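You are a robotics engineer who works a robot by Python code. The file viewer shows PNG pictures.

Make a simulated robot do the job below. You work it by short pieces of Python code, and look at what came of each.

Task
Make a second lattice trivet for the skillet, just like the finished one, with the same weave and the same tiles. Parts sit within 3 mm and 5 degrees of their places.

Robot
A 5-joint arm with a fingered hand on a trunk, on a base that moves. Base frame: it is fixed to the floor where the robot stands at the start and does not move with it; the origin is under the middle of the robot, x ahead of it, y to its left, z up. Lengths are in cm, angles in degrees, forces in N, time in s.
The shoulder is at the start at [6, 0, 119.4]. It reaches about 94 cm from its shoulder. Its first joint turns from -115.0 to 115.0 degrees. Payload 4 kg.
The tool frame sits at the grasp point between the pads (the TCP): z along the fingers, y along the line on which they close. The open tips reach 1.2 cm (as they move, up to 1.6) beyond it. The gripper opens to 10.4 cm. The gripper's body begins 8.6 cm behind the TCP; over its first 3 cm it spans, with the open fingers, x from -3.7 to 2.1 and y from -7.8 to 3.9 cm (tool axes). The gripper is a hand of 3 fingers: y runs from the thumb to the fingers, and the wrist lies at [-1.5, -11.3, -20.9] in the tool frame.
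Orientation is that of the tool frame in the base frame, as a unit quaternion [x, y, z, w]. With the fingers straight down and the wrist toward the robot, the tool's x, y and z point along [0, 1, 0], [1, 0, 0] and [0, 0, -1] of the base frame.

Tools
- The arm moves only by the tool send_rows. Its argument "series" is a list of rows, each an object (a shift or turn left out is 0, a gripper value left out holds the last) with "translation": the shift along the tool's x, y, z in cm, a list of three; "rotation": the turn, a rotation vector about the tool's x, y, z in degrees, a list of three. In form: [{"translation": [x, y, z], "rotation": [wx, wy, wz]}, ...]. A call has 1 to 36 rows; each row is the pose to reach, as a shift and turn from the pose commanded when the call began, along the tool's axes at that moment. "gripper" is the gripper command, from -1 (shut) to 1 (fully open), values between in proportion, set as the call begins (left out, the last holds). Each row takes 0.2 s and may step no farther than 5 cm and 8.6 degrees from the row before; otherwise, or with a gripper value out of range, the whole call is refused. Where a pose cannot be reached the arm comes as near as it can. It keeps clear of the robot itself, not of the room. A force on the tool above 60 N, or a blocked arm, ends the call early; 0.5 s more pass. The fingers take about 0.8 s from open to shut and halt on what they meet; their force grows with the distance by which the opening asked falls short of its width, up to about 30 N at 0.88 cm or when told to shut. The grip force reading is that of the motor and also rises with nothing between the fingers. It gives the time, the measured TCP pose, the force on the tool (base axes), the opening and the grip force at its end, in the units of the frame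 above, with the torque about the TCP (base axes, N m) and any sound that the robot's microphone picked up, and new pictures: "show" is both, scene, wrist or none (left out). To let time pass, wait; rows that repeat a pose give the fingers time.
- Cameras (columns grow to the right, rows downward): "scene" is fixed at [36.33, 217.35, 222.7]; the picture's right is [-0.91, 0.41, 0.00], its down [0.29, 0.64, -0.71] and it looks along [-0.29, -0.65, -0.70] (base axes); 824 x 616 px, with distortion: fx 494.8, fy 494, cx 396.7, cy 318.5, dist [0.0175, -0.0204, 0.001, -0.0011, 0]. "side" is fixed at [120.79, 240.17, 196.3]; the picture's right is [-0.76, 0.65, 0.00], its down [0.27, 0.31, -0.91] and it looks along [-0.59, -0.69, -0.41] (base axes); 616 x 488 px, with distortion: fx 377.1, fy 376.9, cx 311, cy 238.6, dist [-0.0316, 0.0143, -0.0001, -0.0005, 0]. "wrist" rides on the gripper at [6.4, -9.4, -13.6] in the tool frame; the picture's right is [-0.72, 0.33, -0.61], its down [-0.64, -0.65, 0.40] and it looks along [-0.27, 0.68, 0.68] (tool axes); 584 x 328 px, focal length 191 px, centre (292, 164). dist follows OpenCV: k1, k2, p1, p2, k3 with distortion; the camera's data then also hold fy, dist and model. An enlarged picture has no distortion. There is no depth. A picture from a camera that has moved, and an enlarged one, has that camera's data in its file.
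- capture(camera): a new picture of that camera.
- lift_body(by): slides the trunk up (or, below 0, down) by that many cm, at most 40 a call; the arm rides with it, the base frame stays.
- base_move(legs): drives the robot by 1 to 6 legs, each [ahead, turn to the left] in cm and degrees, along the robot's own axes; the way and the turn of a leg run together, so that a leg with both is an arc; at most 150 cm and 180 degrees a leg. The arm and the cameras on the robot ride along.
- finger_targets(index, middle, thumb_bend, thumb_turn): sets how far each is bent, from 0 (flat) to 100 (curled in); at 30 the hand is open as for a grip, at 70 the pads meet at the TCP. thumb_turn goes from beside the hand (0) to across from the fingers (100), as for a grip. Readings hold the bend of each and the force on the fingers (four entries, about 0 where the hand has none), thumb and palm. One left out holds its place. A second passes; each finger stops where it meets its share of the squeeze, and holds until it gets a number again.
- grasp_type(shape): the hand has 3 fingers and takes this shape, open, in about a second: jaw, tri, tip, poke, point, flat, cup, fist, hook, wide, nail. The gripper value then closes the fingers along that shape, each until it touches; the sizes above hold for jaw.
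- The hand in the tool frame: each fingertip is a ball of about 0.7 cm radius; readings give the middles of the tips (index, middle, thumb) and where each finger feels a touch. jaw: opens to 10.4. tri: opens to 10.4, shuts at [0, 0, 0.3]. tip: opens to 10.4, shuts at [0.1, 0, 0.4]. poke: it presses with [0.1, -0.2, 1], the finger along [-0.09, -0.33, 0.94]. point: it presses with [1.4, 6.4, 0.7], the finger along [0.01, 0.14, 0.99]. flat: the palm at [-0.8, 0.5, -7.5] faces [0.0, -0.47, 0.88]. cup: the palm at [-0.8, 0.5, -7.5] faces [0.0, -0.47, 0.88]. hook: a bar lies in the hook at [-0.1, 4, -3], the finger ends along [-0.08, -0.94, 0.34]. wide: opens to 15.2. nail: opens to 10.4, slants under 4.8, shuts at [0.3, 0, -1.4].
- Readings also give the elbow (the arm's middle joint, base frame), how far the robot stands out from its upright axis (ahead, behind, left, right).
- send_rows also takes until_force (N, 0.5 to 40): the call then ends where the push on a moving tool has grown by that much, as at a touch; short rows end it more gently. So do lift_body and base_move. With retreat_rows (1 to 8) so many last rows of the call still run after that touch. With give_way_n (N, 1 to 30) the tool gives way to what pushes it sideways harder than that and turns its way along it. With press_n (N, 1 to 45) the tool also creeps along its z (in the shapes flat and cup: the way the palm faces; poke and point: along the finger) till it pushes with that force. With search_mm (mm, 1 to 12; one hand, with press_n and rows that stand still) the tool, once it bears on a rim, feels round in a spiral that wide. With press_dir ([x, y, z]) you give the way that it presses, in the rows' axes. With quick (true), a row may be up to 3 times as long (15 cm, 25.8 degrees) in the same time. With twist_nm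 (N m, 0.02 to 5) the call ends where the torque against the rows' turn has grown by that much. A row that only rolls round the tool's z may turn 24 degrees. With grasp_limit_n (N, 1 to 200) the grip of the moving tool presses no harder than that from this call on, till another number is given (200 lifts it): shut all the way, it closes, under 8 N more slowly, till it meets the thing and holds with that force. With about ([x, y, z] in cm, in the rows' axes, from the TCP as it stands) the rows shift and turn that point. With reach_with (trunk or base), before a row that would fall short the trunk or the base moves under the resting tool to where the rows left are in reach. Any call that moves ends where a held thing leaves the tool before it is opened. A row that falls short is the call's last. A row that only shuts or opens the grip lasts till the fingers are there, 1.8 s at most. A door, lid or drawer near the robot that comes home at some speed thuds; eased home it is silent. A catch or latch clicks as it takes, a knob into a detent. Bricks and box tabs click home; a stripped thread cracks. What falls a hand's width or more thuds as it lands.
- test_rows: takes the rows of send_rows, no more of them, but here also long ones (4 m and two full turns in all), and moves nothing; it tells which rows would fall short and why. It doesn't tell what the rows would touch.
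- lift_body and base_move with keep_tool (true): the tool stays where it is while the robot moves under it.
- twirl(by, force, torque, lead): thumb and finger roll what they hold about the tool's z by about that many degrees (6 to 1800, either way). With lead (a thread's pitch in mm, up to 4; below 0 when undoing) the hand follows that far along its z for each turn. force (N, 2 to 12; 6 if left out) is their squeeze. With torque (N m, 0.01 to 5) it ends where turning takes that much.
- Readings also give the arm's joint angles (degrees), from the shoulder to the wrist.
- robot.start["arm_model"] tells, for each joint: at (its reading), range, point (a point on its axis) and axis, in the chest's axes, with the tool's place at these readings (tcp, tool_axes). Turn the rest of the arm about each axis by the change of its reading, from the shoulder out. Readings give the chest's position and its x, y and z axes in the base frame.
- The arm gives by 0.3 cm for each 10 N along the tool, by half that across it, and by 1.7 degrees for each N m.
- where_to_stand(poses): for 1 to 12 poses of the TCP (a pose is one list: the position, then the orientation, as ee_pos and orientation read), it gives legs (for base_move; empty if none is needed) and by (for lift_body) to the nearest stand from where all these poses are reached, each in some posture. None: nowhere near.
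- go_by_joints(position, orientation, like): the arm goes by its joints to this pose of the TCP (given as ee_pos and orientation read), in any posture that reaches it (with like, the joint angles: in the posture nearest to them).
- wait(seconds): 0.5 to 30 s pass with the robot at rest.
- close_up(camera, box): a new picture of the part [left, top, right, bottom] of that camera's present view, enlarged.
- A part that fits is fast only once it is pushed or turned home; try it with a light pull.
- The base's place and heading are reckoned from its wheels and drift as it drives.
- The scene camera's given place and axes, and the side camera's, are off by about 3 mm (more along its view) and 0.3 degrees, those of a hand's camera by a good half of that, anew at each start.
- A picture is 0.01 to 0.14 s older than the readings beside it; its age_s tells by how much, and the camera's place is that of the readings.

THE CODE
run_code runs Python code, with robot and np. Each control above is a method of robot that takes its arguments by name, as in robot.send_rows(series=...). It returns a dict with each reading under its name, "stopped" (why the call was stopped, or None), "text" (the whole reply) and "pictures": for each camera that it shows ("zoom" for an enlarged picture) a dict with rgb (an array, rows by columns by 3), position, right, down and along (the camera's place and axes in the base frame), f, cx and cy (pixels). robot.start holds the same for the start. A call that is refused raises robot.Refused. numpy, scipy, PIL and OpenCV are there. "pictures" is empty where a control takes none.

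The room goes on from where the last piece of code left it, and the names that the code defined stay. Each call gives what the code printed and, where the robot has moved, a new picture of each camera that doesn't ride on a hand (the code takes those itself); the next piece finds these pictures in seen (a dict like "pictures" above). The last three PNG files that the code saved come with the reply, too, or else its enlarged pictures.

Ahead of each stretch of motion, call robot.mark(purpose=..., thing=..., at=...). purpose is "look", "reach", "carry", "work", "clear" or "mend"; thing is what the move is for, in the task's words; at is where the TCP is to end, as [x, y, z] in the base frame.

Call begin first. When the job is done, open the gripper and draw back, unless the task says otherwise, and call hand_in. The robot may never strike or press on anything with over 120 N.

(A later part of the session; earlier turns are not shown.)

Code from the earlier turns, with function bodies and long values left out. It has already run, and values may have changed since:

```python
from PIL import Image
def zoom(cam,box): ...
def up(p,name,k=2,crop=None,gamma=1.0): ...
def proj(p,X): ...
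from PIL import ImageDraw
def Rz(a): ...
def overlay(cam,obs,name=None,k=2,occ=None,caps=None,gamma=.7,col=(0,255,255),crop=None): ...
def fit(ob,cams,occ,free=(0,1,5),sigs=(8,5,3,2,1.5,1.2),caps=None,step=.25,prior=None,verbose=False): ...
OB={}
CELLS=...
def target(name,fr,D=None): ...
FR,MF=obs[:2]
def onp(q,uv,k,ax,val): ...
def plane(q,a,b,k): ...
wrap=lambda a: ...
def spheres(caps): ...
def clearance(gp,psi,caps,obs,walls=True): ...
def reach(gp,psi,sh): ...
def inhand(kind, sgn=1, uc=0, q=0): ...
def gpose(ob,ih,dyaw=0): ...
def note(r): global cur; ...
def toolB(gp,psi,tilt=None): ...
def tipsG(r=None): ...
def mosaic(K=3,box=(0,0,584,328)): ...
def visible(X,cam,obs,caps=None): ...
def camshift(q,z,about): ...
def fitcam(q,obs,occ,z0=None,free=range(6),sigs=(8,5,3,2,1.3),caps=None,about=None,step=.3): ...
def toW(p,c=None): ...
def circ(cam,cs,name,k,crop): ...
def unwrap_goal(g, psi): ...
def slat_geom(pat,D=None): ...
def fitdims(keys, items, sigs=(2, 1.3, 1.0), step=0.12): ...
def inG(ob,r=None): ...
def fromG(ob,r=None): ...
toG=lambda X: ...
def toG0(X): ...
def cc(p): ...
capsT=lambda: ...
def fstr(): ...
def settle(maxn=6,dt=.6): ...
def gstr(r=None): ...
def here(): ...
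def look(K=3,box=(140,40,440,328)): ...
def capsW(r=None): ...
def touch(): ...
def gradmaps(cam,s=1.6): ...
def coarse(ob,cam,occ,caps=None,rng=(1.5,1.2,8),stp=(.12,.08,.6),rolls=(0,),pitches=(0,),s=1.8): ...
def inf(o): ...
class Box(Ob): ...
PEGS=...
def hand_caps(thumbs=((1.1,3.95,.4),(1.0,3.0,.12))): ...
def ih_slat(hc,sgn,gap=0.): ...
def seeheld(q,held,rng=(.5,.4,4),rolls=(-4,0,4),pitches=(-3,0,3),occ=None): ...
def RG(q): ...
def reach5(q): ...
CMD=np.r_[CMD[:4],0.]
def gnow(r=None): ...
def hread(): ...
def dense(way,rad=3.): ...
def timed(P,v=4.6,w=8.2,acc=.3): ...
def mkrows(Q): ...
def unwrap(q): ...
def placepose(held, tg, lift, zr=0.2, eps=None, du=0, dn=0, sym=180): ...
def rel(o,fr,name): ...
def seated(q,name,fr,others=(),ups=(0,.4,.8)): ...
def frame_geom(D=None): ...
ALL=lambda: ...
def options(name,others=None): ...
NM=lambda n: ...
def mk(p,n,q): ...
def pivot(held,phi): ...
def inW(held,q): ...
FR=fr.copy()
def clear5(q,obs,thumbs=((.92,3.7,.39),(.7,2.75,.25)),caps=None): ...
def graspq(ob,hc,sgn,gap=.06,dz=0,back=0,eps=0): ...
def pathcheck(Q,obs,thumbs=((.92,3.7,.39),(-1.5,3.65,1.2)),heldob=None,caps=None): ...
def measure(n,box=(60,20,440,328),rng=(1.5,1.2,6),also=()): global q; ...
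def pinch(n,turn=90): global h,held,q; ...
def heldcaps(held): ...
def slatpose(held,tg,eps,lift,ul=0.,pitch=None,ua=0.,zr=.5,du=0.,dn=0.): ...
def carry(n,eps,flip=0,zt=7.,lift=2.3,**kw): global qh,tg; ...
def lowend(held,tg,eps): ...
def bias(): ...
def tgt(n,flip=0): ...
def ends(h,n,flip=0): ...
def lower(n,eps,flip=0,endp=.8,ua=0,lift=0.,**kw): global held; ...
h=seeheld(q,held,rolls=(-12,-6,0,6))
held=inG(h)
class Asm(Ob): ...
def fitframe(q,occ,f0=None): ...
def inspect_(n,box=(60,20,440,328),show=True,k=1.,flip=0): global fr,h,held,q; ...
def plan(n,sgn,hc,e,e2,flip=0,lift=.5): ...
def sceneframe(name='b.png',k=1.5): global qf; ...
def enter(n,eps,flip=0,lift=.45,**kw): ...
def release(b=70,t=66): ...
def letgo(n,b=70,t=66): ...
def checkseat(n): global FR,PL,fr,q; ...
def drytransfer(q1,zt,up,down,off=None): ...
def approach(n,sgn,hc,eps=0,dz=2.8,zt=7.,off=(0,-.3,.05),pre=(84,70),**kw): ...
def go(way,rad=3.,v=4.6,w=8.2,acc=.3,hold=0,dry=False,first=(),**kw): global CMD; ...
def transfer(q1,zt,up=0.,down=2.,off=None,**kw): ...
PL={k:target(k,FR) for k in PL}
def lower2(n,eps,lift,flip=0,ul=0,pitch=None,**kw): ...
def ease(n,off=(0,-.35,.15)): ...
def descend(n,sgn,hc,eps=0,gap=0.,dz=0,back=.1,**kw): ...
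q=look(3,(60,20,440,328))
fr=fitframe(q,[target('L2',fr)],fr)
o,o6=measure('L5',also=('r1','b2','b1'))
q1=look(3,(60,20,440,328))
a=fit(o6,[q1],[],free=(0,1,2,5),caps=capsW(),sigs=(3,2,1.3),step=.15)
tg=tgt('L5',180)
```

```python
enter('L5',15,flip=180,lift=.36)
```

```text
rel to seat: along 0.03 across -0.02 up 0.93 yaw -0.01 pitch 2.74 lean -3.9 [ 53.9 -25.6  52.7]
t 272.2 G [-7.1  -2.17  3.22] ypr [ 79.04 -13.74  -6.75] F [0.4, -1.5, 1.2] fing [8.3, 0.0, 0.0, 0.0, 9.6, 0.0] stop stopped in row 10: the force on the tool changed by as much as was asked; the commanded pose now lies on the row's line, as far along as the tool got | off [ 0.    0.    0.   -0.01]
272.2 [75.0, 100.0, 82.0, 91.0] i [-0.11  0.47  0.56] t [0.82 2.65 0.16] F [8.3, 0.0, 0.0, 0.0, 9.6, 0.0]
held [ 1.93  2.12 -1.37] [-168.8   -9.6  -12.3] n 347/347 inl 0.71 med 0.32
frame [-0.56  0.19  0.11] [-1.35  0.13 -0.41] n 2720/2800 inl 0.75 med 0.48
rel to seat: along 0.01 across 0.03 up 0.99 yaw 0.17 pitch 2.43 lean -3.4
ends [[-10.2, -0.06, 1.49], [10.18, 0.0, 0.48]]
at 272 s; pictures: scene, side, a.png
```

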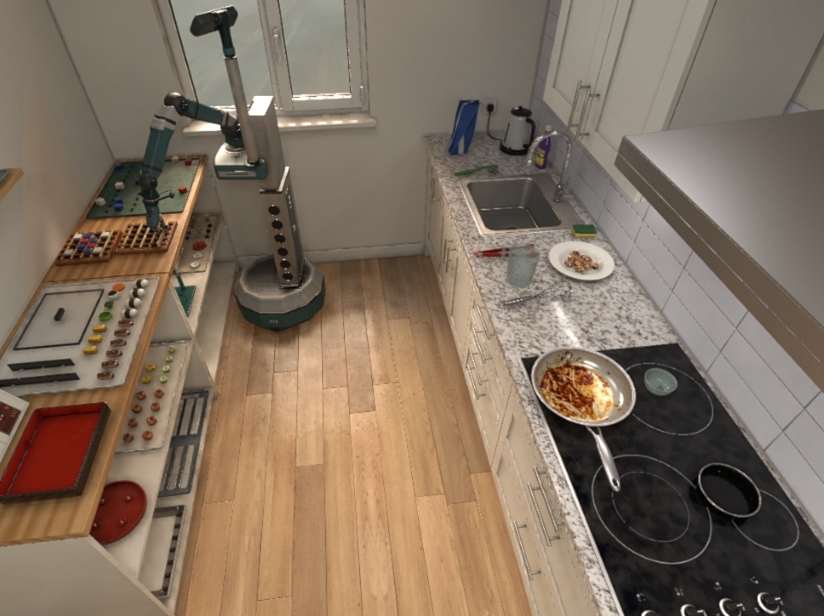

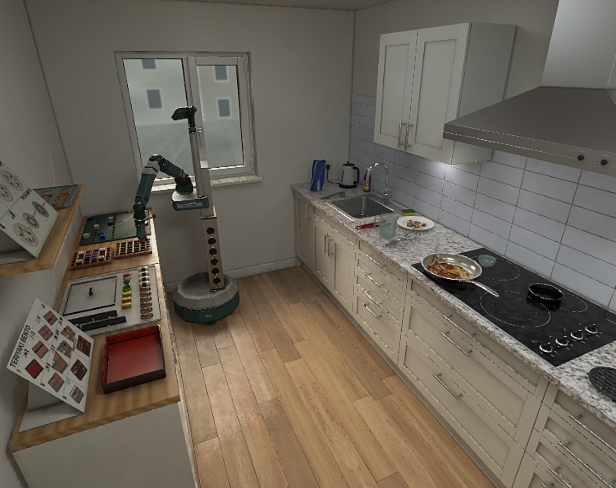

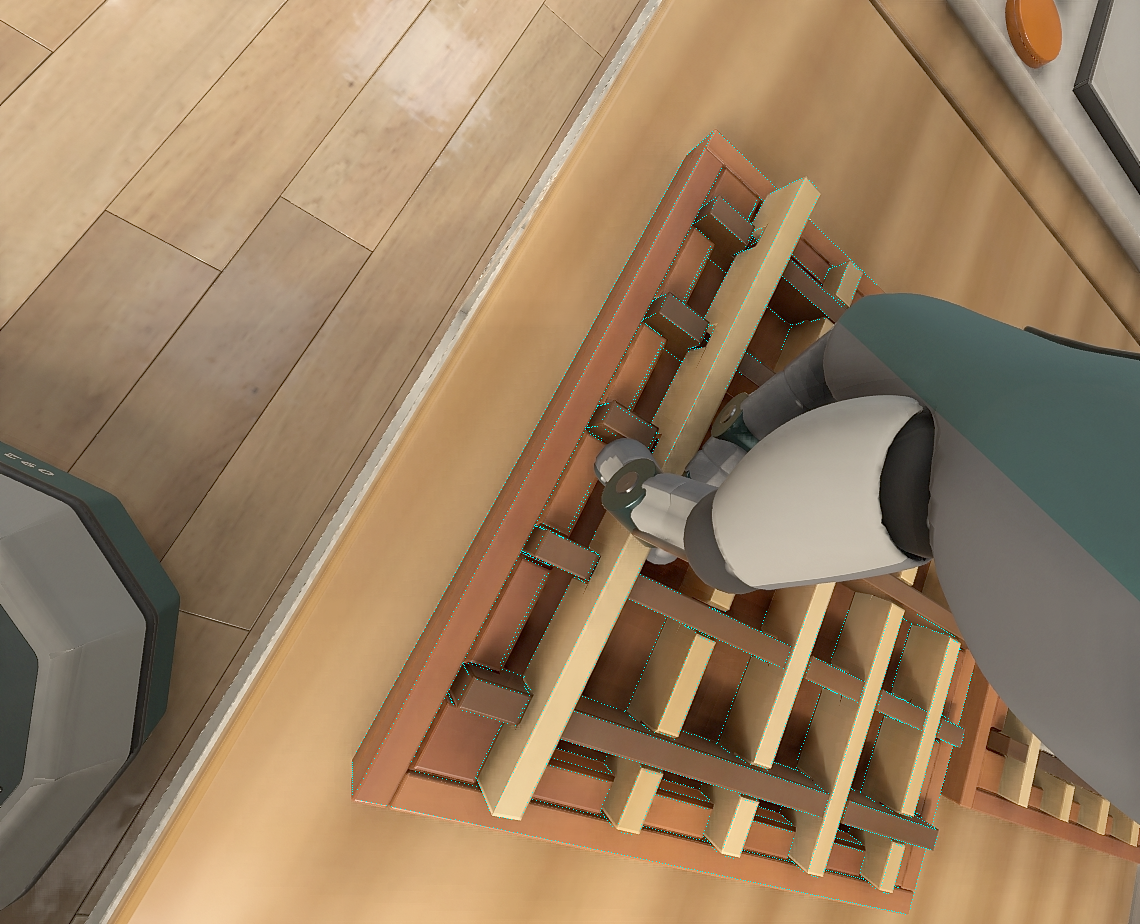

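```python
FR.t[:2]=fr.t[:2]; FR.R=Rz(fr.yaw()); PL={k:target(k,FR) for k in PL}
ok=letgo('L5',72,73)
if not ok: ok=ease('L5',(0,-.3,.2))
print(ok)
```

```text
273.4 [75.0, 100.0, 69.0, 73.0] i [-0.11  0.47  0.56] t [-0.75  4.24  0.89] F [0.2, 0.1, 0.1, 0.0, 0.0, 0.0] None
rel to seat: along -0.02 across -0.06 up 0.11 yaw 0.15 pitch -0.12 lean -4.6 n 314/316 inl 0.76 med 0.29 frame [-0.57  0.19  0.14] -1.29
True
at 273 s; pictures: scene, side, b.png
```

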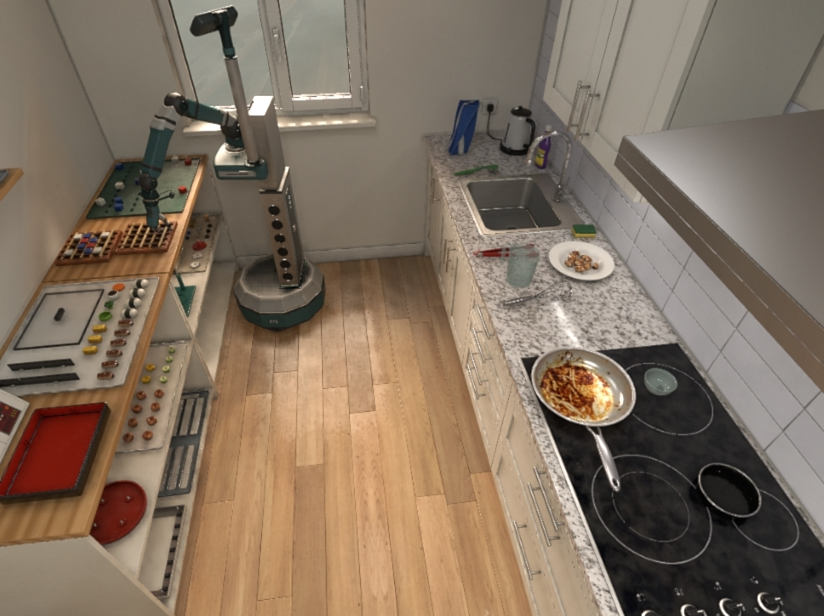

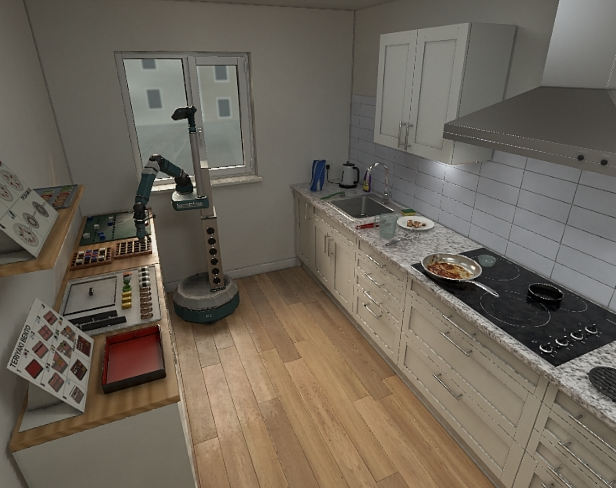

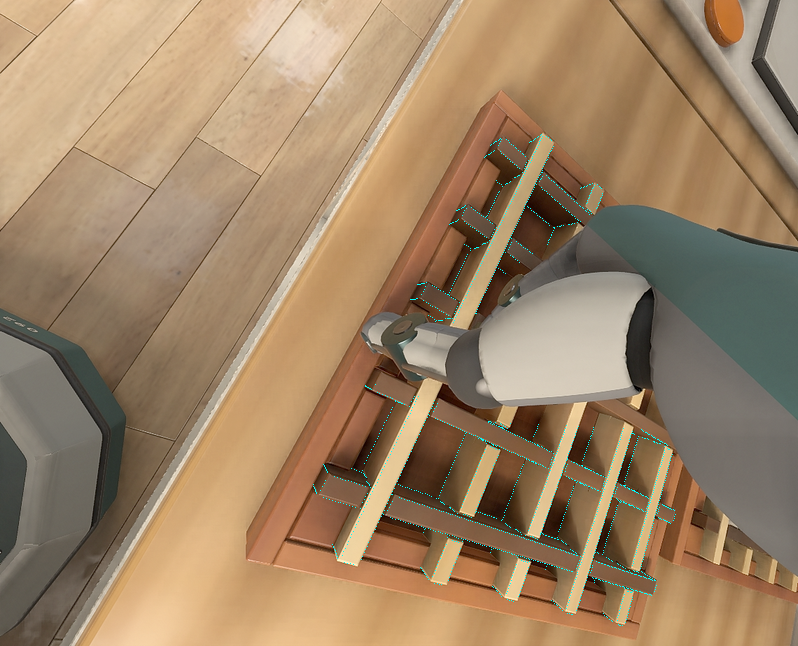

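```python
print(list(OB),list(PL))
qs=toW(zoom('scene',[82,145,212,235]))
for k in OB:
    try:
        o=fit(OB[k],[qs],list(OB.values()),free=(0,1,5),sigs=(5,3,2,1.3),step=.15); print(k,OB[k].t.round(2),round(OB[k].yaw(),1),'->',o.t.round(2),round(o.yaw(),1),inf(o))
    except Exception as e: print(k,e)
overlay(qs,list(OB.values()),'a.png',k=1.5,occ=ALL())
qm=toW(zoom('scene',[52,222,120,272])); up(qm,'b.png',1.4,gamma=.8)
im=Image.open('b.png'); d=ImageDraw.Draw(im)
for c,col in CELLS.items():
    o=target(c,MF); u=proj(qm,o.t+[0,0,2.76])[0]*1.4; d.text(tuple(u-[14,5]),'%d%d %s'%(c+(col,)),fill=(0,255,0))
im.save('b.png')
```

```text
['w1', 'w2', 'w3', 'w4', 'b1', 'b2', 'b3', 'b4', 'r1', 'r2'] ['D4', 'L4', 'D2', 'L1', 'D5', 'L3', 'D1', 'L2', 'D3', 'L5']
w1 [ 29.91 -34.87   0.3 ] 55.7 -> [ 30.05 -35.1    0.3 ] 55.9 n 123/123 inl 0.68 med 0.42
w2 [ 24.33 -49.95   0.3 ] -7.4 -> [ 24.54 -50.21   0.3 ] -7.8 n 119/123 inl 0.48 med 1.13
w3 [ 14.81 -63.58   0.3 ] -6.4 -> [ 14.78 -62.82   0.3 ] -0.7 n 27/123 inl 0.78 med 0.29
w4 [  0.78 -76.38   0.3 ] -14.5 -> [  0.85 -76.6    0.3 ] -15.5 n 113/123 inl 0.85 med 0.44
b1 [ 19.33 -28.     0.3 ] -6.1 -> [ 19.45 -28.22   0.3 ] -5.2 n 123/123 inl 0.92 med 0.44
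b2 [ 21.12 -34.51   0.3 ] 27.5 -> [ 21.14 -34.86   0.3 ] 26.6 n 98/99 inl 0.91 med 0.31
b3 [ 15.07 -53.46   0.3 ] -14.2 -> [ 15.4  -53.81   0.3 ] -14.7 n 53/123 inl 0.94 med 0.08
b4 [ 30.79 -72.9    0.3 ] -26.6 -> [ 30.89 -73.16   0.3 ] -27.4 n 120/123 inl 0.89 med 0.40
r1 [ -9.22 -40.98   0.3 ] -32.3 -> [ -9.33 -41.24   0.3 ] -34.3 n 123/123 inl 0.74 med 0.50
r2 [ -6.9  -72.52   0.3 ] -4.6 -> [ -6.85 -72.72   0.3 ] -3.2 n 118/123 inl 0.90 med 0.35
at 273 s; pictures: a.png, b.png
```

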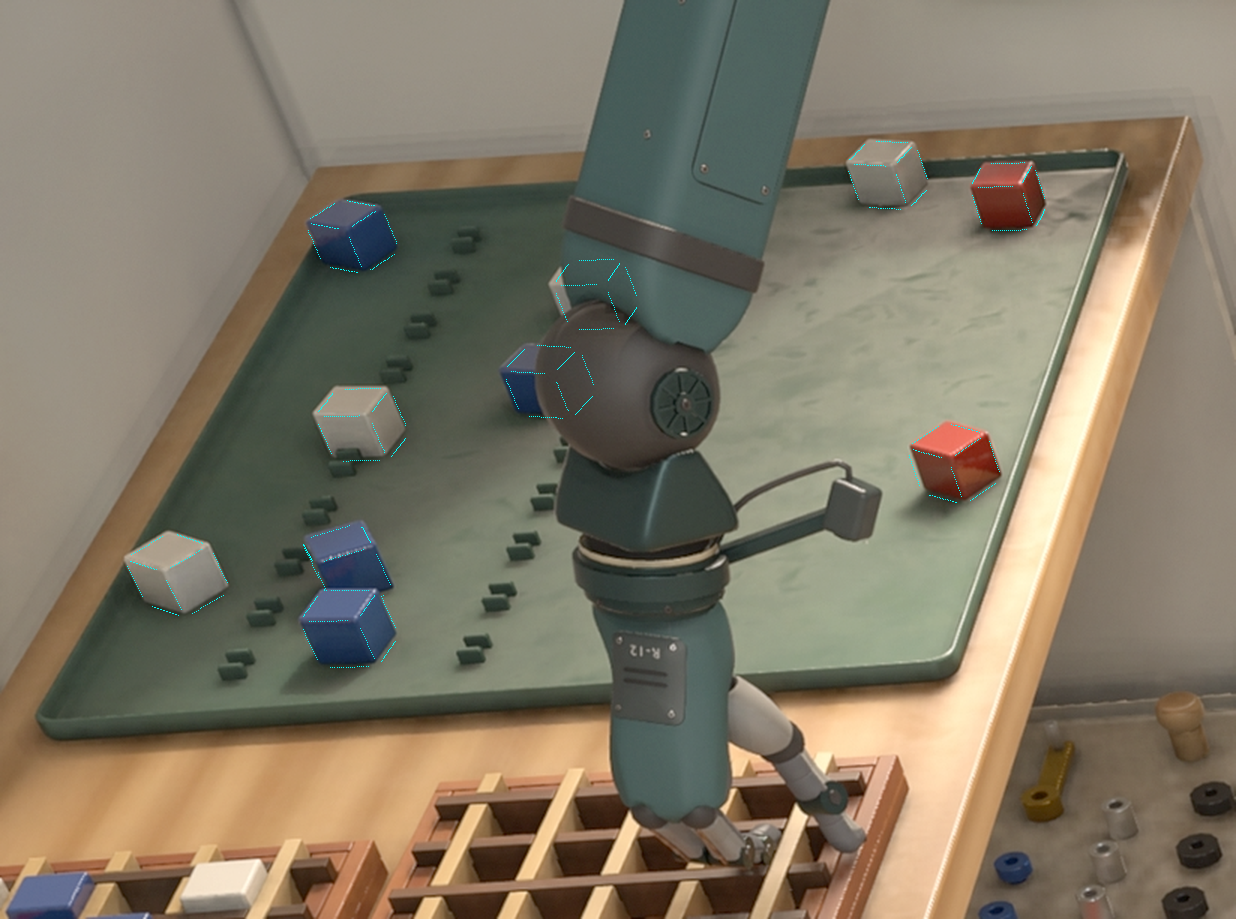

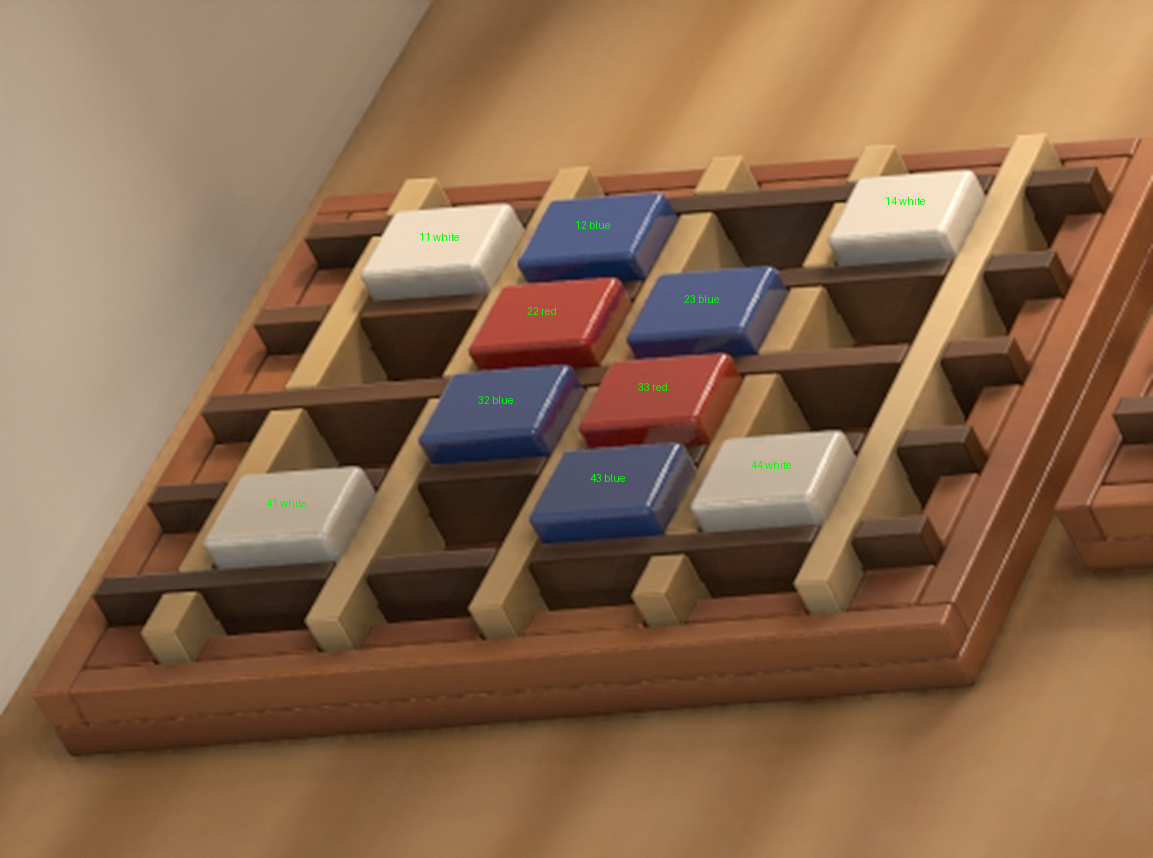

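```python
import itertools
hand_caps_slat=hand_caps; capsW_slat=capsW
MID=[np.array(p) for p in ([-.05,-1.15,.5],[1.5,-1.2,.42],[4,-1.25,1.25],[7.3,-1.4,4.6])]
def hand_caps(thumbs=((1.2,4.3,.35),(.7,3.25,.1))):
    C=[(MID[0],MID[1],.72),(MID[1],MID[2],.78),(MID[2],MID[3],.9),([3.4,.95,1.5],[7.2,1.25,4.4],.9),([3.4,.95,1.5],[2,.85,3.4],.8),([2,.85,3.4],[2.95,.9,5.1],.75),
       ([7,0,6],[3.8,-1,14],2.4),([3.55,-1.5,15],[3.55,-1.5,23.5],4.4),([.7,6.7,17.3],[.7,6.7,18.3],1.6)]
    for t in thumbs:
        t=np.array(t); mcp=np.array([1.2+.25*(t[0]-1),1.5+.5*(t[1]-3),5.5]); ip=t+(mcp-t)*.4+[-.55,.25,0]
        C+=[(t,ip,.75),(ip,mcp,.95),(mcp,[3.6,0,9],1.5),(t+[-.35,.35,-.12],t+[-.45,.3,.3],.6)]
    return [(np.array(a,float),np.array(b,float),r) for a,b,r in C]
TIH=np.array([.8,1.0,-1.81]); TY=-2.; TP=np.array([.8,1.0,.55])
def tileq(ob,k,gap=.15,dz=0,eps=0,dx=0):
    psi=wrap(ob.yaw()+90*k-TY); P=ob.t+Rz(psi)@(TP-TIH+[-dx,-gap,dz]); qq=np.r_[P,psi,eps]
    for i in range(4): qq[:3]=P-RG(qq)@TP
    return qq
TH_OPEN=((1.2,4.3,.35),(.7,3.25,.1)); TH_REL=((.7,3.25,.1),(-.4,4.1,.75))
PK={}
for n in OB:
    for k in range(4):
        qq=tileq(OB[n],k); e=0
        while reach5(qq)[0]>69.3 and e<12: e+=1; qq=tileq(OB[n],k,eps=e)
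        r,ro,az=reach5(qq); c=clear5(qq,[o for m,o in OB.items() if m!=n]+PEGS,TH_OPEN)[0]
        th=qq[:3]+RG(qq)@[.85,4.65,.23]; rim=min(33.3-th[0],th[0]+12.3,-22.3-th[1],th[1]+78.6)
        PK[n,k]=(ro,e,c[0],r,rim); print(n,k,'psi %.0f roll %.0f eps %d r %.0f'%(qq[3],ro,e,r),c[:2],'rim %.1f'%rim)
for c in CELLS:
    s=''
    for k in range(4):
        qq=tileq(target(c,FR),k,0,dz=.9); r,ro,az=reach5(qq); s+=' | k%d psi %.0f roll %.0f r %.0f'%(k,qq[3],ro,r)
    print(c,CELLS[c],s)
```

```text
w1 0 psi 58 roll -48 eps 12 r 71 (1.19, 'peg') rim 6.2
w1 1 psi 148 roll -135 eps 8 r 69 (1.92, 'peg') rim 5.2
w1 2 psi -122 roll 131 eps 0 r 69 (1.3, 'peg') rim 0.5
w1 3 psi -32 roll 38 eps 9 r 69 (2.07, 'peg') rim 1.5
w2 0 psi -5 roll -0 eps 0 r 69 (0.18, 'peg') rim 8.6
w2 1 psi 85 roll -86 eps 0 r 69 (1.02, 'peg') rim 12.5
w2 2 psi 175 roll -175 eps 0 r 63 (0.16, 'peg') rim 9.3
w2 3 psi -95 roll 90 eps 0 r 63 (0.75, 'peg') rim 5.5
w3 0 psi -4 roll -15 eps 0 r 62 (0.65, 'peg') rim 18.2
w3 1 psi 86 roll -100 eps 0 r 61 (0.51, 'peg') rim 15.3
w3 2 psi 176 roll 169 eps 0 r 56 (0.67, 'peg') rim 11.5
w3 3 psi -94 roll 74 eps 0 r 57 (0.59, 'peg') rim 14.7
w4 0 psi -12 roll -24 eps 0 r 56 (5.41, 'r2') rim 5.6
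w4 1 psi 78 roll -109 eps 0 r 53 (2.65, 'r2') rim 3.0
w4 2 psi 168 roll 159 eps 0 r 48 (1.91, 'r2') rim -1.2
w4 3 psi -102 roll 63 eps 0 r 51 (3.63, 'r2') rim 1.4
b1 0 psi -4 roll 18 eps 0 r 65 (1.08, 'b2') rim 2.2
b1 1 psi 86 roll -68 eps 0 r 67 (1.89, 'peg') rim 5.4
b1 2 psi 176 roll -156 eps 0 r 62 (1.54, 'b2') rim 9.2
b1 3 psi -94 roll 109 eps 0 r 60 (1.18, 'peg') rim 6.0
b2 0 psi 30 roll -20 eps 0 r 67 (0.8, 'peg') rim 9.1
b2 1 psi 120 roll -106 eps 0 r 66 (0.3, 'b1') rim 13.9
b2 2 psi -150 roll 163 eps 0 r 60 (1.0, 'peg') rim 10.5
b2 3 psi -60 roll 68 eps 0 r 62 (0.45, 'peg') rim 9.1
b3 0 psi -12 roll 2 eps 0 r 60 (0.64, 'peg') rim 17.4
b3 1 psi 78 roll -83 eps 0 r 60 (0.27, 'peg') rim 21.6
b3 2 psi 168 roll -172 eps 0 r 55 (0.58, 'peg') rim 19.0
b3 3 psi -102 roll 92 eps 0 r 54 (0.57, 'peg') rim 14.8
b4 0 psi -25 roll 2 eps 12 r 75 (1.33, 'wall') rim 1.0
b4 1 psi 65 roll -84 eps 12 r 75 (1.79, 'peg') rim 5.5
b4 2 psi 155 roll -173 eps 12 r 70 (2.0, 'peg') rim 2.5
b4 3 psi -115 roll 92 eps 12 r 70 (2.09, 'peg') rim -0.6
r1 0 psi -30 roll 33 eps 0 r 34 (15.51, 'peg') rim 4.9
r1 1 psi 60 roll -50 eps 0 r 37 (15.85, 'peg') rim 0.1
r1 2 psi 150 roll -133 eps 0 r 33 (18.79, 'peg') rim 1.3
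r1 3 psi -120 roll 129 eps 0 r 29 (17.76, 'peg') rim 6.1
r2 0 psi -3 roll -35 eps 0 r 47 (1.67, 'w4') rim 5.6
r2 1 psi 87 roll -120 eps 0 r 44 (3.76, 'w4') rim 1.9
r2 2 psi 177 roll 146 eps 0 r 40 (5.28, 'w4') rim 2.6
r2 3 psi -93 roll 50 eps 0 r 43 (3.02, 'w4') rim 5.9
(1, 1) white  | k0 psi 1 roll 37 r 62 | k1 psi 91 roll -49 r 65 | k2 psi -179 roll -136 r 61 | k3 psi -89 roll 130 r 58
(1, 2) blue  | k0 psi 1 roll 39 r 59 | k1 psi 91 roll -47 r 63 | k2 psi -179 roll -133 r 59 | k3 psi -89 roll 133 r 55
(1, 4) white  | k0 psi 1 roll 45 r 54 | k1 psi 91 roll -41 r 57 | k2 psi -179 roll -127 r 54 | k3 psi -89 roll 139 r 50
(2, 2) red  | k0 psi 1 roll 42 r 62 | k1 psi 91 roll -44 r 65 | k2 psi -179 roll -131 r 62 | k3 psi -89 roll 135 r 58
(2, 3) blue  | k0 psi 1 roll 45 r 59 | k1 psi 91 roll -42 r 63 | k2 psi -179 roll -128 r 59 | k3 psi -89 roll 138 r 55
(3, 2) blue  | k0 psi 1 roll 45 r 65 | k1 psi 91 roll -42 r 68 | k2 psi -179 roll -129 r 65 | k3 psi -89 roll 138 r 61
(3, 3) red  | k0 psi 1 roll 47 r 62 | k1 psi 91 roll -39 r 66 | k2 psi -179 roll -126 r 63 | k3 psi -89 roll 141 r 59
(4, 1) white  | k0 psi 1 roll 45 r 71 | k1 psi 91 roll -42 r 74 | k2 psi -179 roll -129 r 71 | k3 psi -89 roll 138 r 67
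(4, 3) blue  | k0 psi 1 roll 50 r 65 | k1 psi 91 roll -37 r 69 | k2 psi -179 roll -124 r 66 | k3 psi -89 roll 143 r 62
(4, 4) white  | k0 psi 1 roll 53 r 63 | k1 psi 91 roll -35 r 67 | k2 psi -179 roll -121 r 64 | k3 psi -89 roll 146 r 60
at 273 s; pictures: none, as the robot has not moved
```

```python
def capsW(r=None):
    g,Rg=gnow(); T=tipsG(r); t=T[2]+[.12,.12,0]; mcp=np.array([1.2+.25*(t[0]-1),1.5+.5*(t[1]-3),5.5]); ip=t+(mcp-t)*.4+[-.55,.25,0]
    C=[(t,ip,.95),(ip,mcp,1.15),(mcp,np.array([3.6,0,9]),1.5),(MID[0],MID[1],.85),(MID[1],MID[2],.95),(np.array([3.4,.95,1.5]),np.array([2,.85,3.4]),.9),(np.array([3.4,.95,1.5]),np.array([7.2,1.25,4.4]),.95)]
    return [(g+Rg@a,g+Rg@b,rad) for a,b,rad in C]
def fstr(): T=tipsG(); return '%.1f %s i %s m %s t %s F %s'%(cur['t'],cur['bend'],T[0].round(2),T[1].round(2),T[2].round(2),cur['finger forces'])
def approach_t(n,k,eps=0,dz=2.6,zt=7.5,off=None,fing=dict(thumb_bend=85,thumb_turn=67),**kw):
    qq=tileq(OB[n],k,dz=dz,eps=eps); Q=drytransfer(qq,zt,1.8,.3,off); w=pathcheck(Q[4:],ALL()+PEGS,TH_REL); print(len(Q),'rows, least room',w); assert w[0]>.4
    mk('reach',n,tileq(OB[n],k,eps=eps)); transfer(qq,zt,up=1.8,down=.3,off=off,**kw); print(fstr())
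    note(robot.finger_targets(**fing)); print(fstr())
TB=(170,100,364,328)
def measure_t(n):
    global q
    q=look(3,TB); oth=[o for k,o in OB.items() if k!=n]; occ=oth+PEGS
    oc,sc=coarse(OB[n],q,occ,capsW(),rng=(.6,.6,5),stp=(.06,.06,1.)); o=fit(oc,[q],occ,free=(0,1,5),caps=capsW(),sigs=(4,3,2,1.3),step=.1)
    print('was',OB[n].t.round(2),round(OB[n].yaw(),2),'now',o.t.round(2),round(o.yaw(),2),inf(o),o.info['sd'].round(2))
    overlay(q,[o],'a.png',k=1.6,caps=capsW()); return o
approach_t('r1',0,off=(0,-.15,.15),fing=dict(index=100,middle=75,thumb_bend=85,thumb_turn=67))
o=measure_t('r1'); frs=sceneframe(k=1.4)
```

```text
20 rows, least room (1.1, 'r1', [0.7, 3.2, 0.1], 15)
t 277.8 G [-10.44 -41.46   4.35] ypr [-30.52  -0.11   0.24] F [-0.8, 1.3, -0.9] fing [0.0, 0.1, 0.0, 0.1, 0.0, 0.0] stop None | off [ 0.05  0.11 -0.36 -0.22]
277.8 [75.0, 100.0, 74.0, 77.0] i [-0.11  0.47  0.56] m [ 3.01 -0.99  5.07] t [-0.34  3.62  0.56] F [0.0, 0.1, 0.0, 0.1, 0.0, 0.0]
279.1 [78.0, 94.0, 88.0, 83.0] i [-0.26  0.57  1.48] m [ 2.37 -0.9   4.29] t [1.61 3.38 0.03] F [0.1, 0.1, 0.1, 0.0, 0.1, 0.0]
Traceback (most recent call last):
  File "code143", line 18, in <module>
    o=measure_t('r1'); frs=sceneframe(k=1.4)
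  File "code143", line 14, in measure_t
    oc,sc=coarse(OB[n],q,occ,capsW(),rng=(.6,.6,5),stp=(.06,.06,1.)); o=fit(oc,[q],occ,free=(0,1,5),caps=capsW(),sigs=(4,3,2,1.3),step=.1)
                                                                        ~~~^^^^^^^^^^^^^^^^^^^^^^^^^^^^^^^^^^^^^^^^^^^^^^^^^^^^^^^^^^^^^^^
  File "code15", line 108, in fit
    E=ob.geom()[0]; Xl,Tl=pts_of(E,*sample_plan(E,step)); free=list(free); o=ob.copy(); tot=np.zeros(6)
      ^^^^^^^
AttributeError: 'NoneType' object has no attribute 'geom'
at 279 s; pictures: scene, side, 934_zoom.png, 935_zoom.png, 936_zoom.png
```

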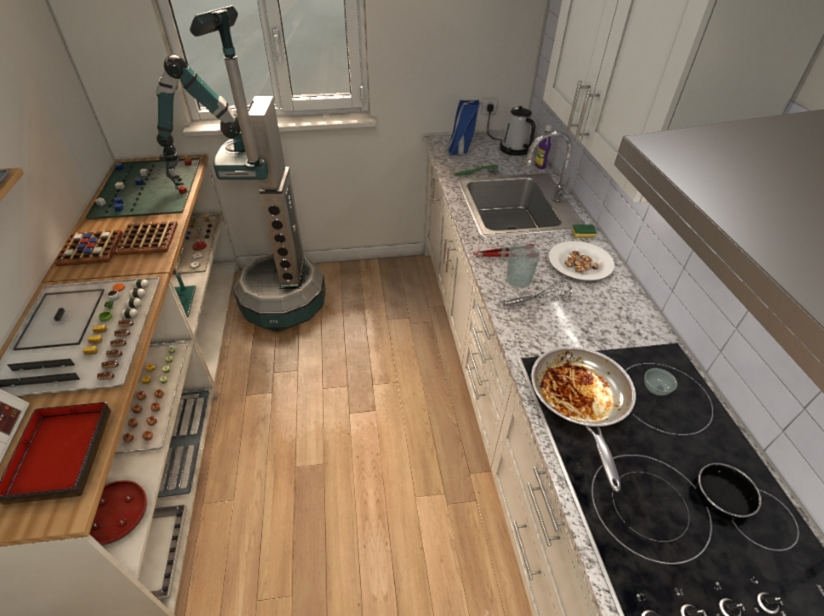

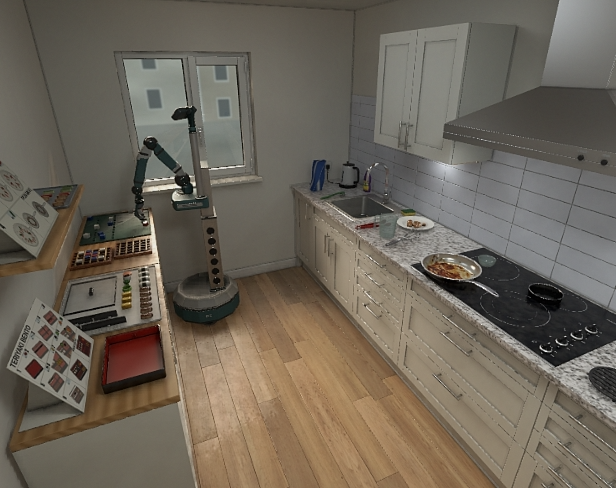

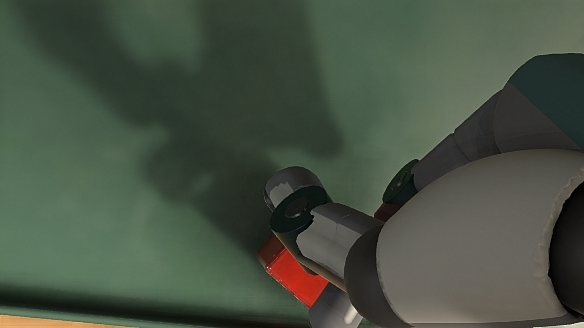

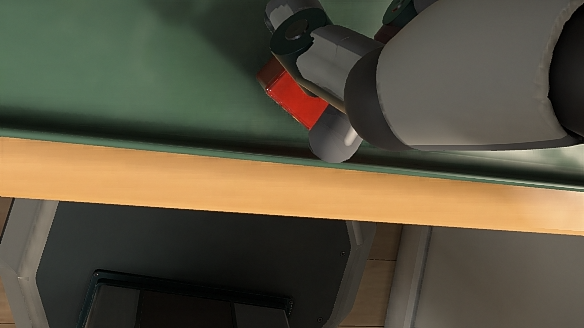

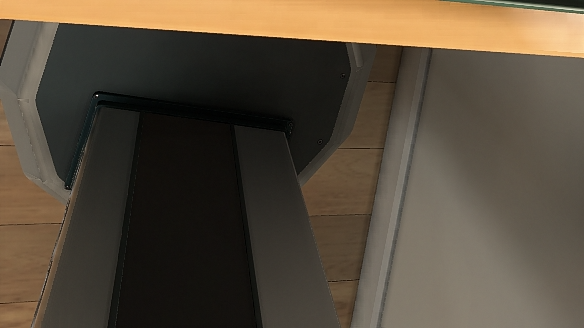

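```python
note(robot.finger_targets(thumb_bend=70,thumb_turn=64)); print(fstr())
qq=unwrap(tileq(OB['r1'],0,dz=2.3,dx=-3.2)); mk('look','r1',qq); go([qq],v=1.5,hold=1,grasp_limit_n=9); print(fstr())
o=measure_t('r1'); frs=sceneframe(k=1.4)
```

```text
280.4 [80.0, 89.0, 79.0, 83.0] i [-0.33  0.43  1.86] m [ 1.94 -0.84  3.41] t [0.14 3.42 0.35] F [0.0, 0.1, 0.0, 0.1, 0.0, 0.0]
t 282.3 G [ -7.58 -43.1    4.13] ypr [-30.41  -0.23   0.23] F [-0.4, 0.4, -0.1] fing [0.1, 0.0, 0.1, 0.0, 0.0, 0.1] stop None | off [ 0.15  0.08 -0.28 -0.11]
282.3 [85.0, 84.0, 73.0, 83.0] i [0.23 0.39 3.  ] m [ 1.01 -0.89  2.7 ] t [-0.42  3.42  0.57] F [0.1, 0.0, 0.1, 0.0, 0.0, 0.1]
was [ -9.22 -40.98   0.3 ] -32.3 now [ -9.55 -41.41   0.3 ] -33.43 n 83/83 inl 0.73 med 0.34 [0.01 0.01 0.55]
scene frame [-0.51  0.02  0.13] -1.38 n 2262/2406 inl 0.71 med 0.52
at 282 s; pictures: scene, side, a.png, b.png
```

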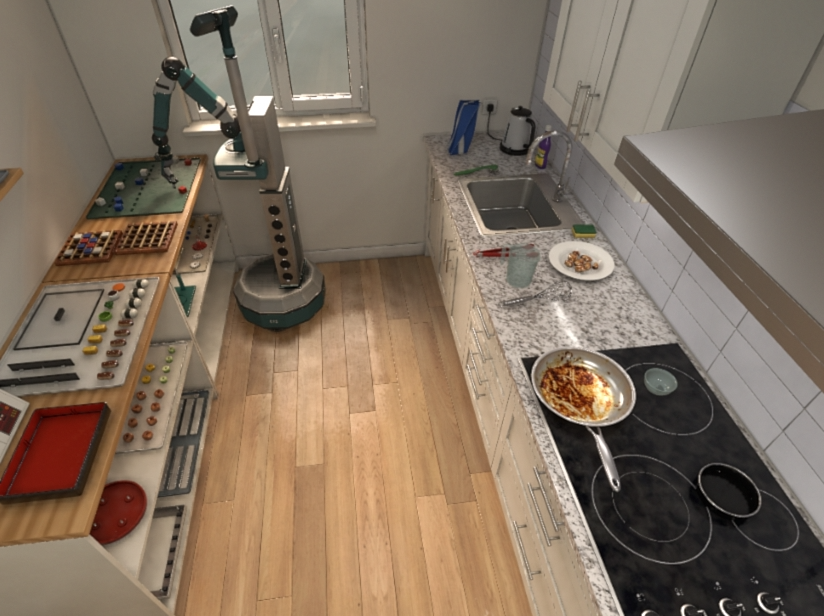

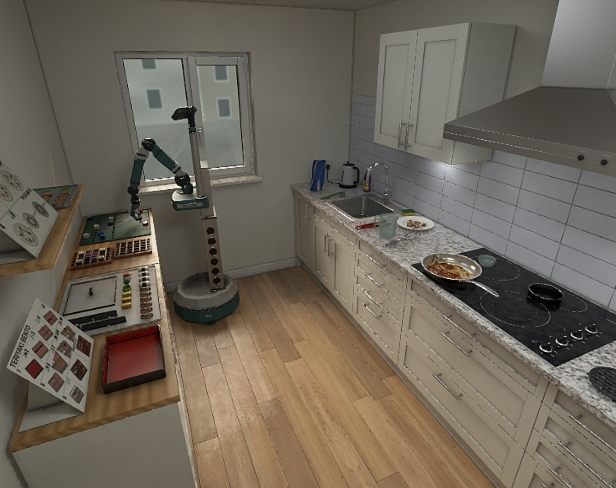

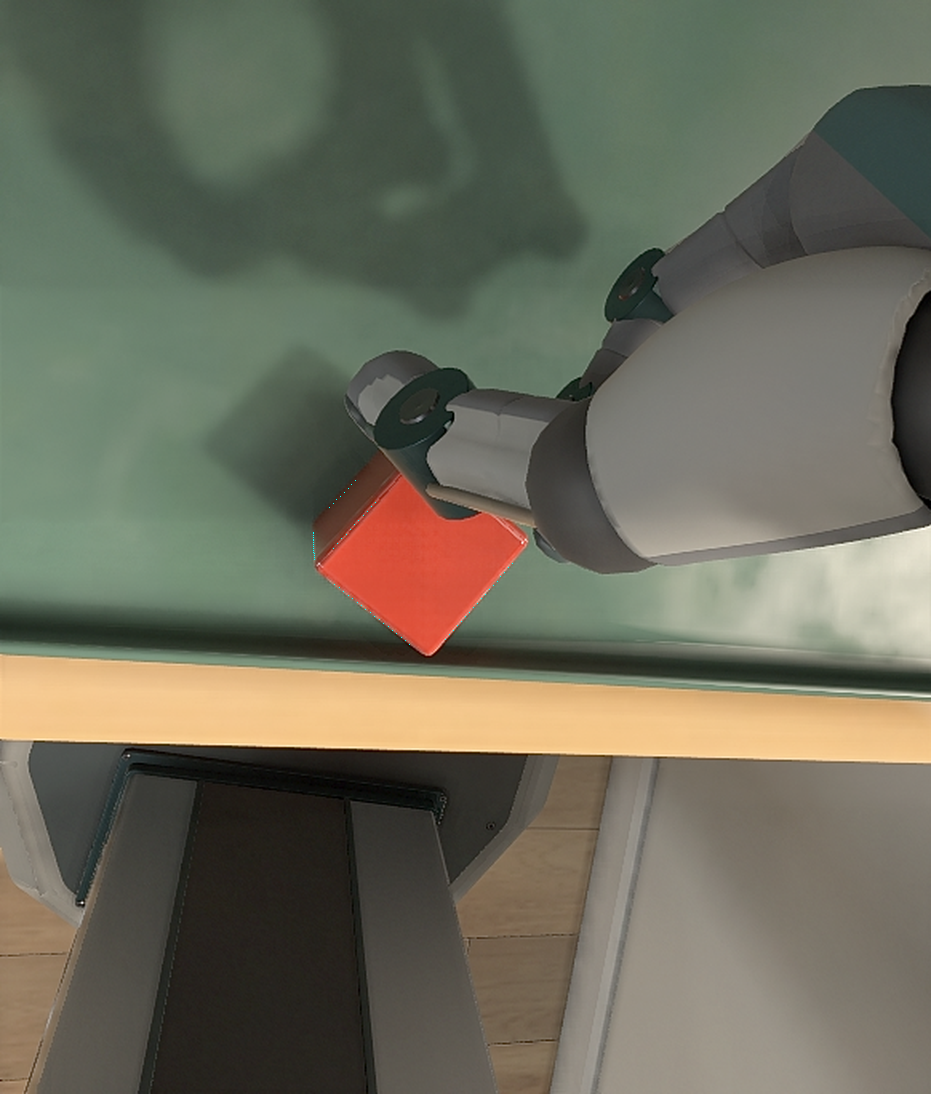

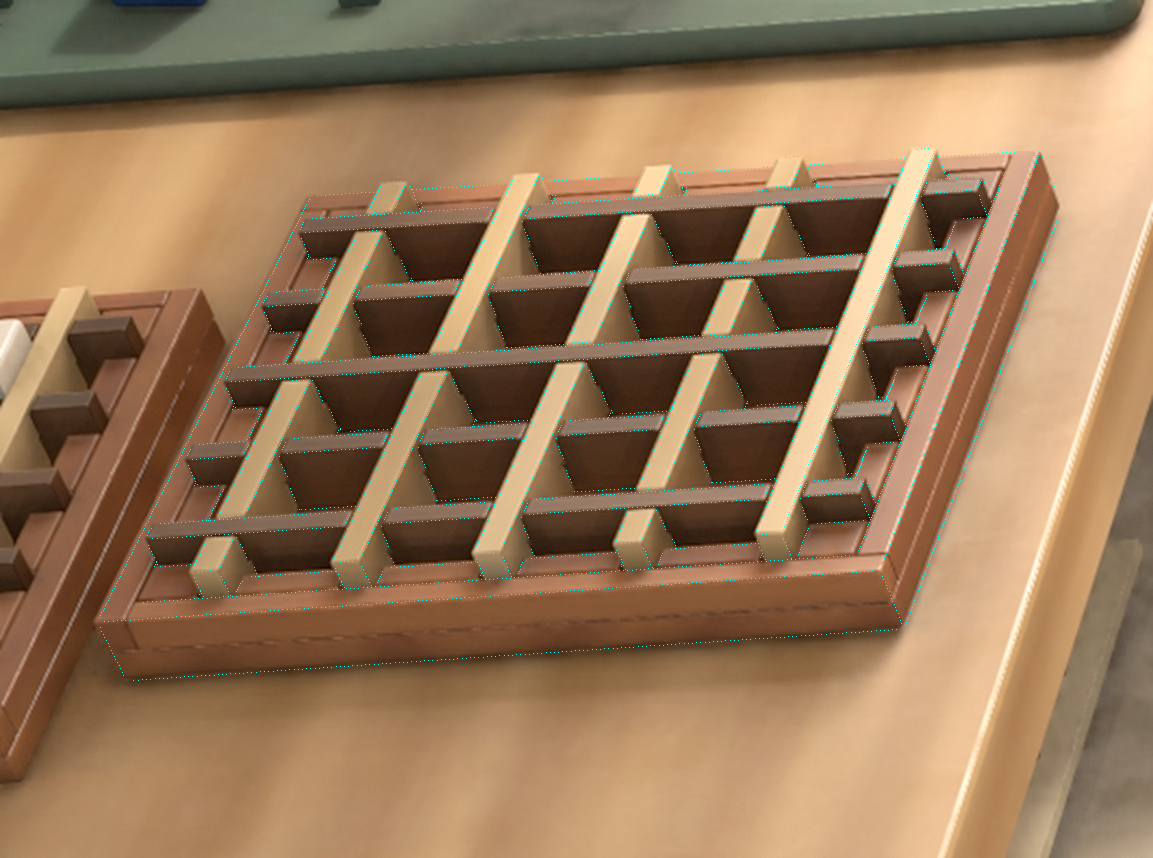

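```python
for z in (.3,.45,.6,.75):
    a=o.copy(); a.t[2]=z; a=fit(a,[q],[],free=(0,1,5),caps=capsW(),sigs=(5,3,2,1.3),step=.1); print(z,a.t.round(2),round(a.yaw(),1),inf(a))
print(cur['text'].split('joint angles')[1])
note(robot.finger_targets(index=100,middle=75)); print(fstr())
```

```text
0.3 [ -9.55 -41.41   0.3 ] -33.4 n 83/83 inl 0.73 med 0.34
0.45 [ -9.49 -41.38   0.45] -33.2 n 83/83 inl 0.84 med 0.24
0.6 [ -9.43 -41.36   0.6 ] -33.1 n 81/82 inl 0.85 med 0.34
0.75 [ -9.38 -41.35   0.75] -33.3 n 81/82 inl 0.74 med 0.50
: [-7.5, 28.6, 0.0, 130.5, 0.0, 20.6, 30.6]
elbow: [33.25, -42.57, 147.46]
joints allow a turn about the tool's z of: [0.0, 0.0]
trunk travel left (down, up): [-70.7, 28.3]
robot x, y, heading: [8.48, -35.18, -22.6]
stands out: [47.1, 28.6, 32.6, 32.6]
chest position: [8.8, -35.19, 119.3]
chest axes: [[0.9234, -0.3838, 0.0], [0.3838, 0.9234, -0.0001], [0.0001, 0.0001, 1.0]]
283.6 [88.0, 81.0, 73.0, 83.0] i [0.49 0.41 3.62] m [ 0.63 -0.96  2.12] t [-0.42  3.42  0.57] F [0.0, 0.0, 0.0, 0.1, 0.0, 0.1]
at 284 s; pictures: scene, side
```

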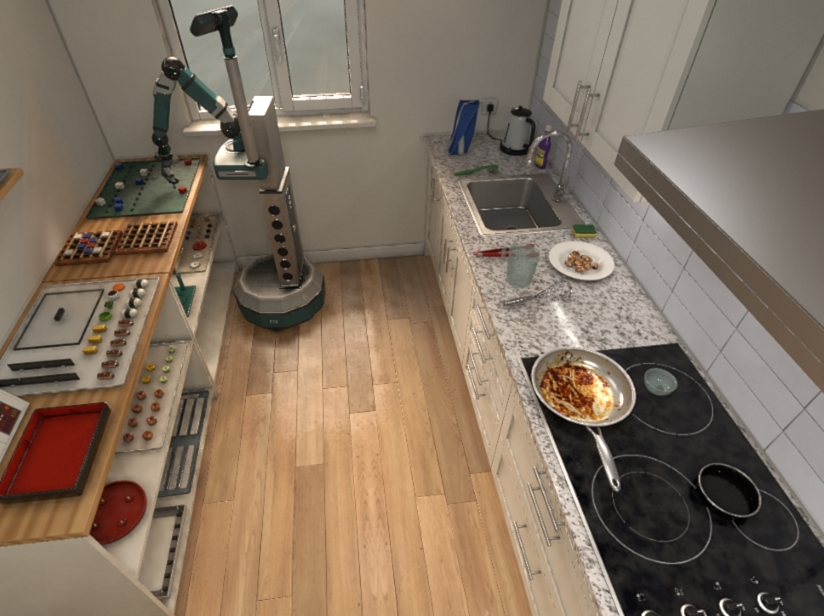

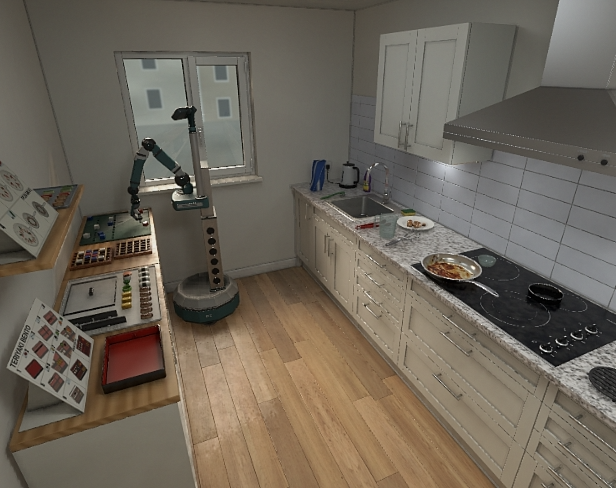

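```python
note(robot.wait(seconds=2.5)); print(fstr())
note(robot.finger_targets(thumb_bend=70,thumb_turn=64)); print(fstr())
```

```text
286.1 [93.0, 75.0, 74.0, 77.0] i [1.52 0.41 4.6 ] m [ 0.12 -1.01  0.65] t [-0.42  3.42  0.57] F [0.0, 0.0, 0.0, 0.0, 0.1, 0.1]
287.4 [97.0, 75.0, 36.0, 75.0] i [2.29 0.49 4.75] m [ 0.12 -1.01  0.65] t [-0.67  3.72  0.83] F [0.0, 0.1, 0.0, 0.1, 0.1, 0.0]
at 287 s; pictures: scene, side
```

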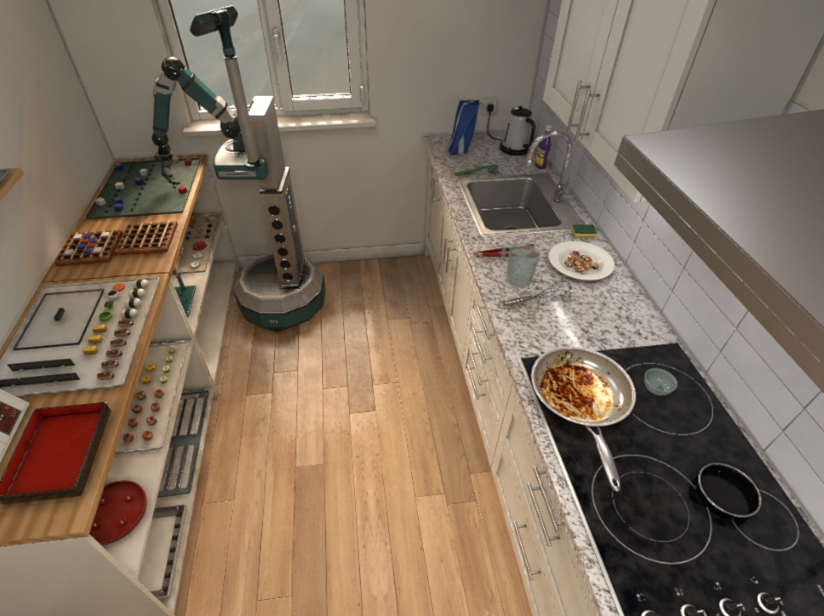

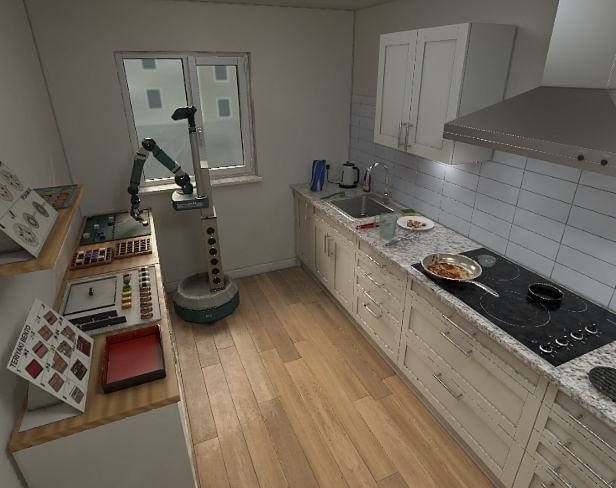

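```python
MID[0]=np.array([.12,-1.01,.65]); MID[1]=np.array([1.65,-1.1,.5]); MID[2]=np.array([4.05,-1.2,1.28])
TIH=np.array([.85,1.0,-1.7]); TY=-.5; TP=np.array([.85,1.0,.65])
o.t[:]=[-9.45,-41.37,.55]; o.R=Rz(-33.4); OB['r1']=o
qq=unwrap(tileq(o,0,gap=.4,dz=1.8)); mk('reach','r1',tileq(o,0)); go([qq],v=1.5); print(fstr())
note(robot.finger_targets(thumb_bend=84,thumb_turn=67)); print(fstr())
```

```text
t 289.2 G [-10.85 -42.13   3.91] ypr [-32.89  -0.52   0.2 ] F [-0.4, -0.3, -0.2] fing [0.0, 0.1, 0.0, 0.1, 0.0, 0.0] stop None | off [ 0.08 -0.05 -0.14  0.01]
289.2 [100.0, 75.0, 36.0, 73.0] i [2.97 0.54 4.89] m [ 0.12 -1.01  0.65] t [-0.84  3.95  0.9 ] F [0.0, 0.1, 0.0, 0.1, 0.0, 0.0]
290.2 [100.0, 75.0, 86.0, 72.0] i [2.97 0.54 4.89] m [ 0.12 -1.01  0.65] t [0.17 3.95 0.37] F [0.1, 0.0, 0.1, 0.1, 0.0, 0.0]
at 290 s; pictures: scene, side
```

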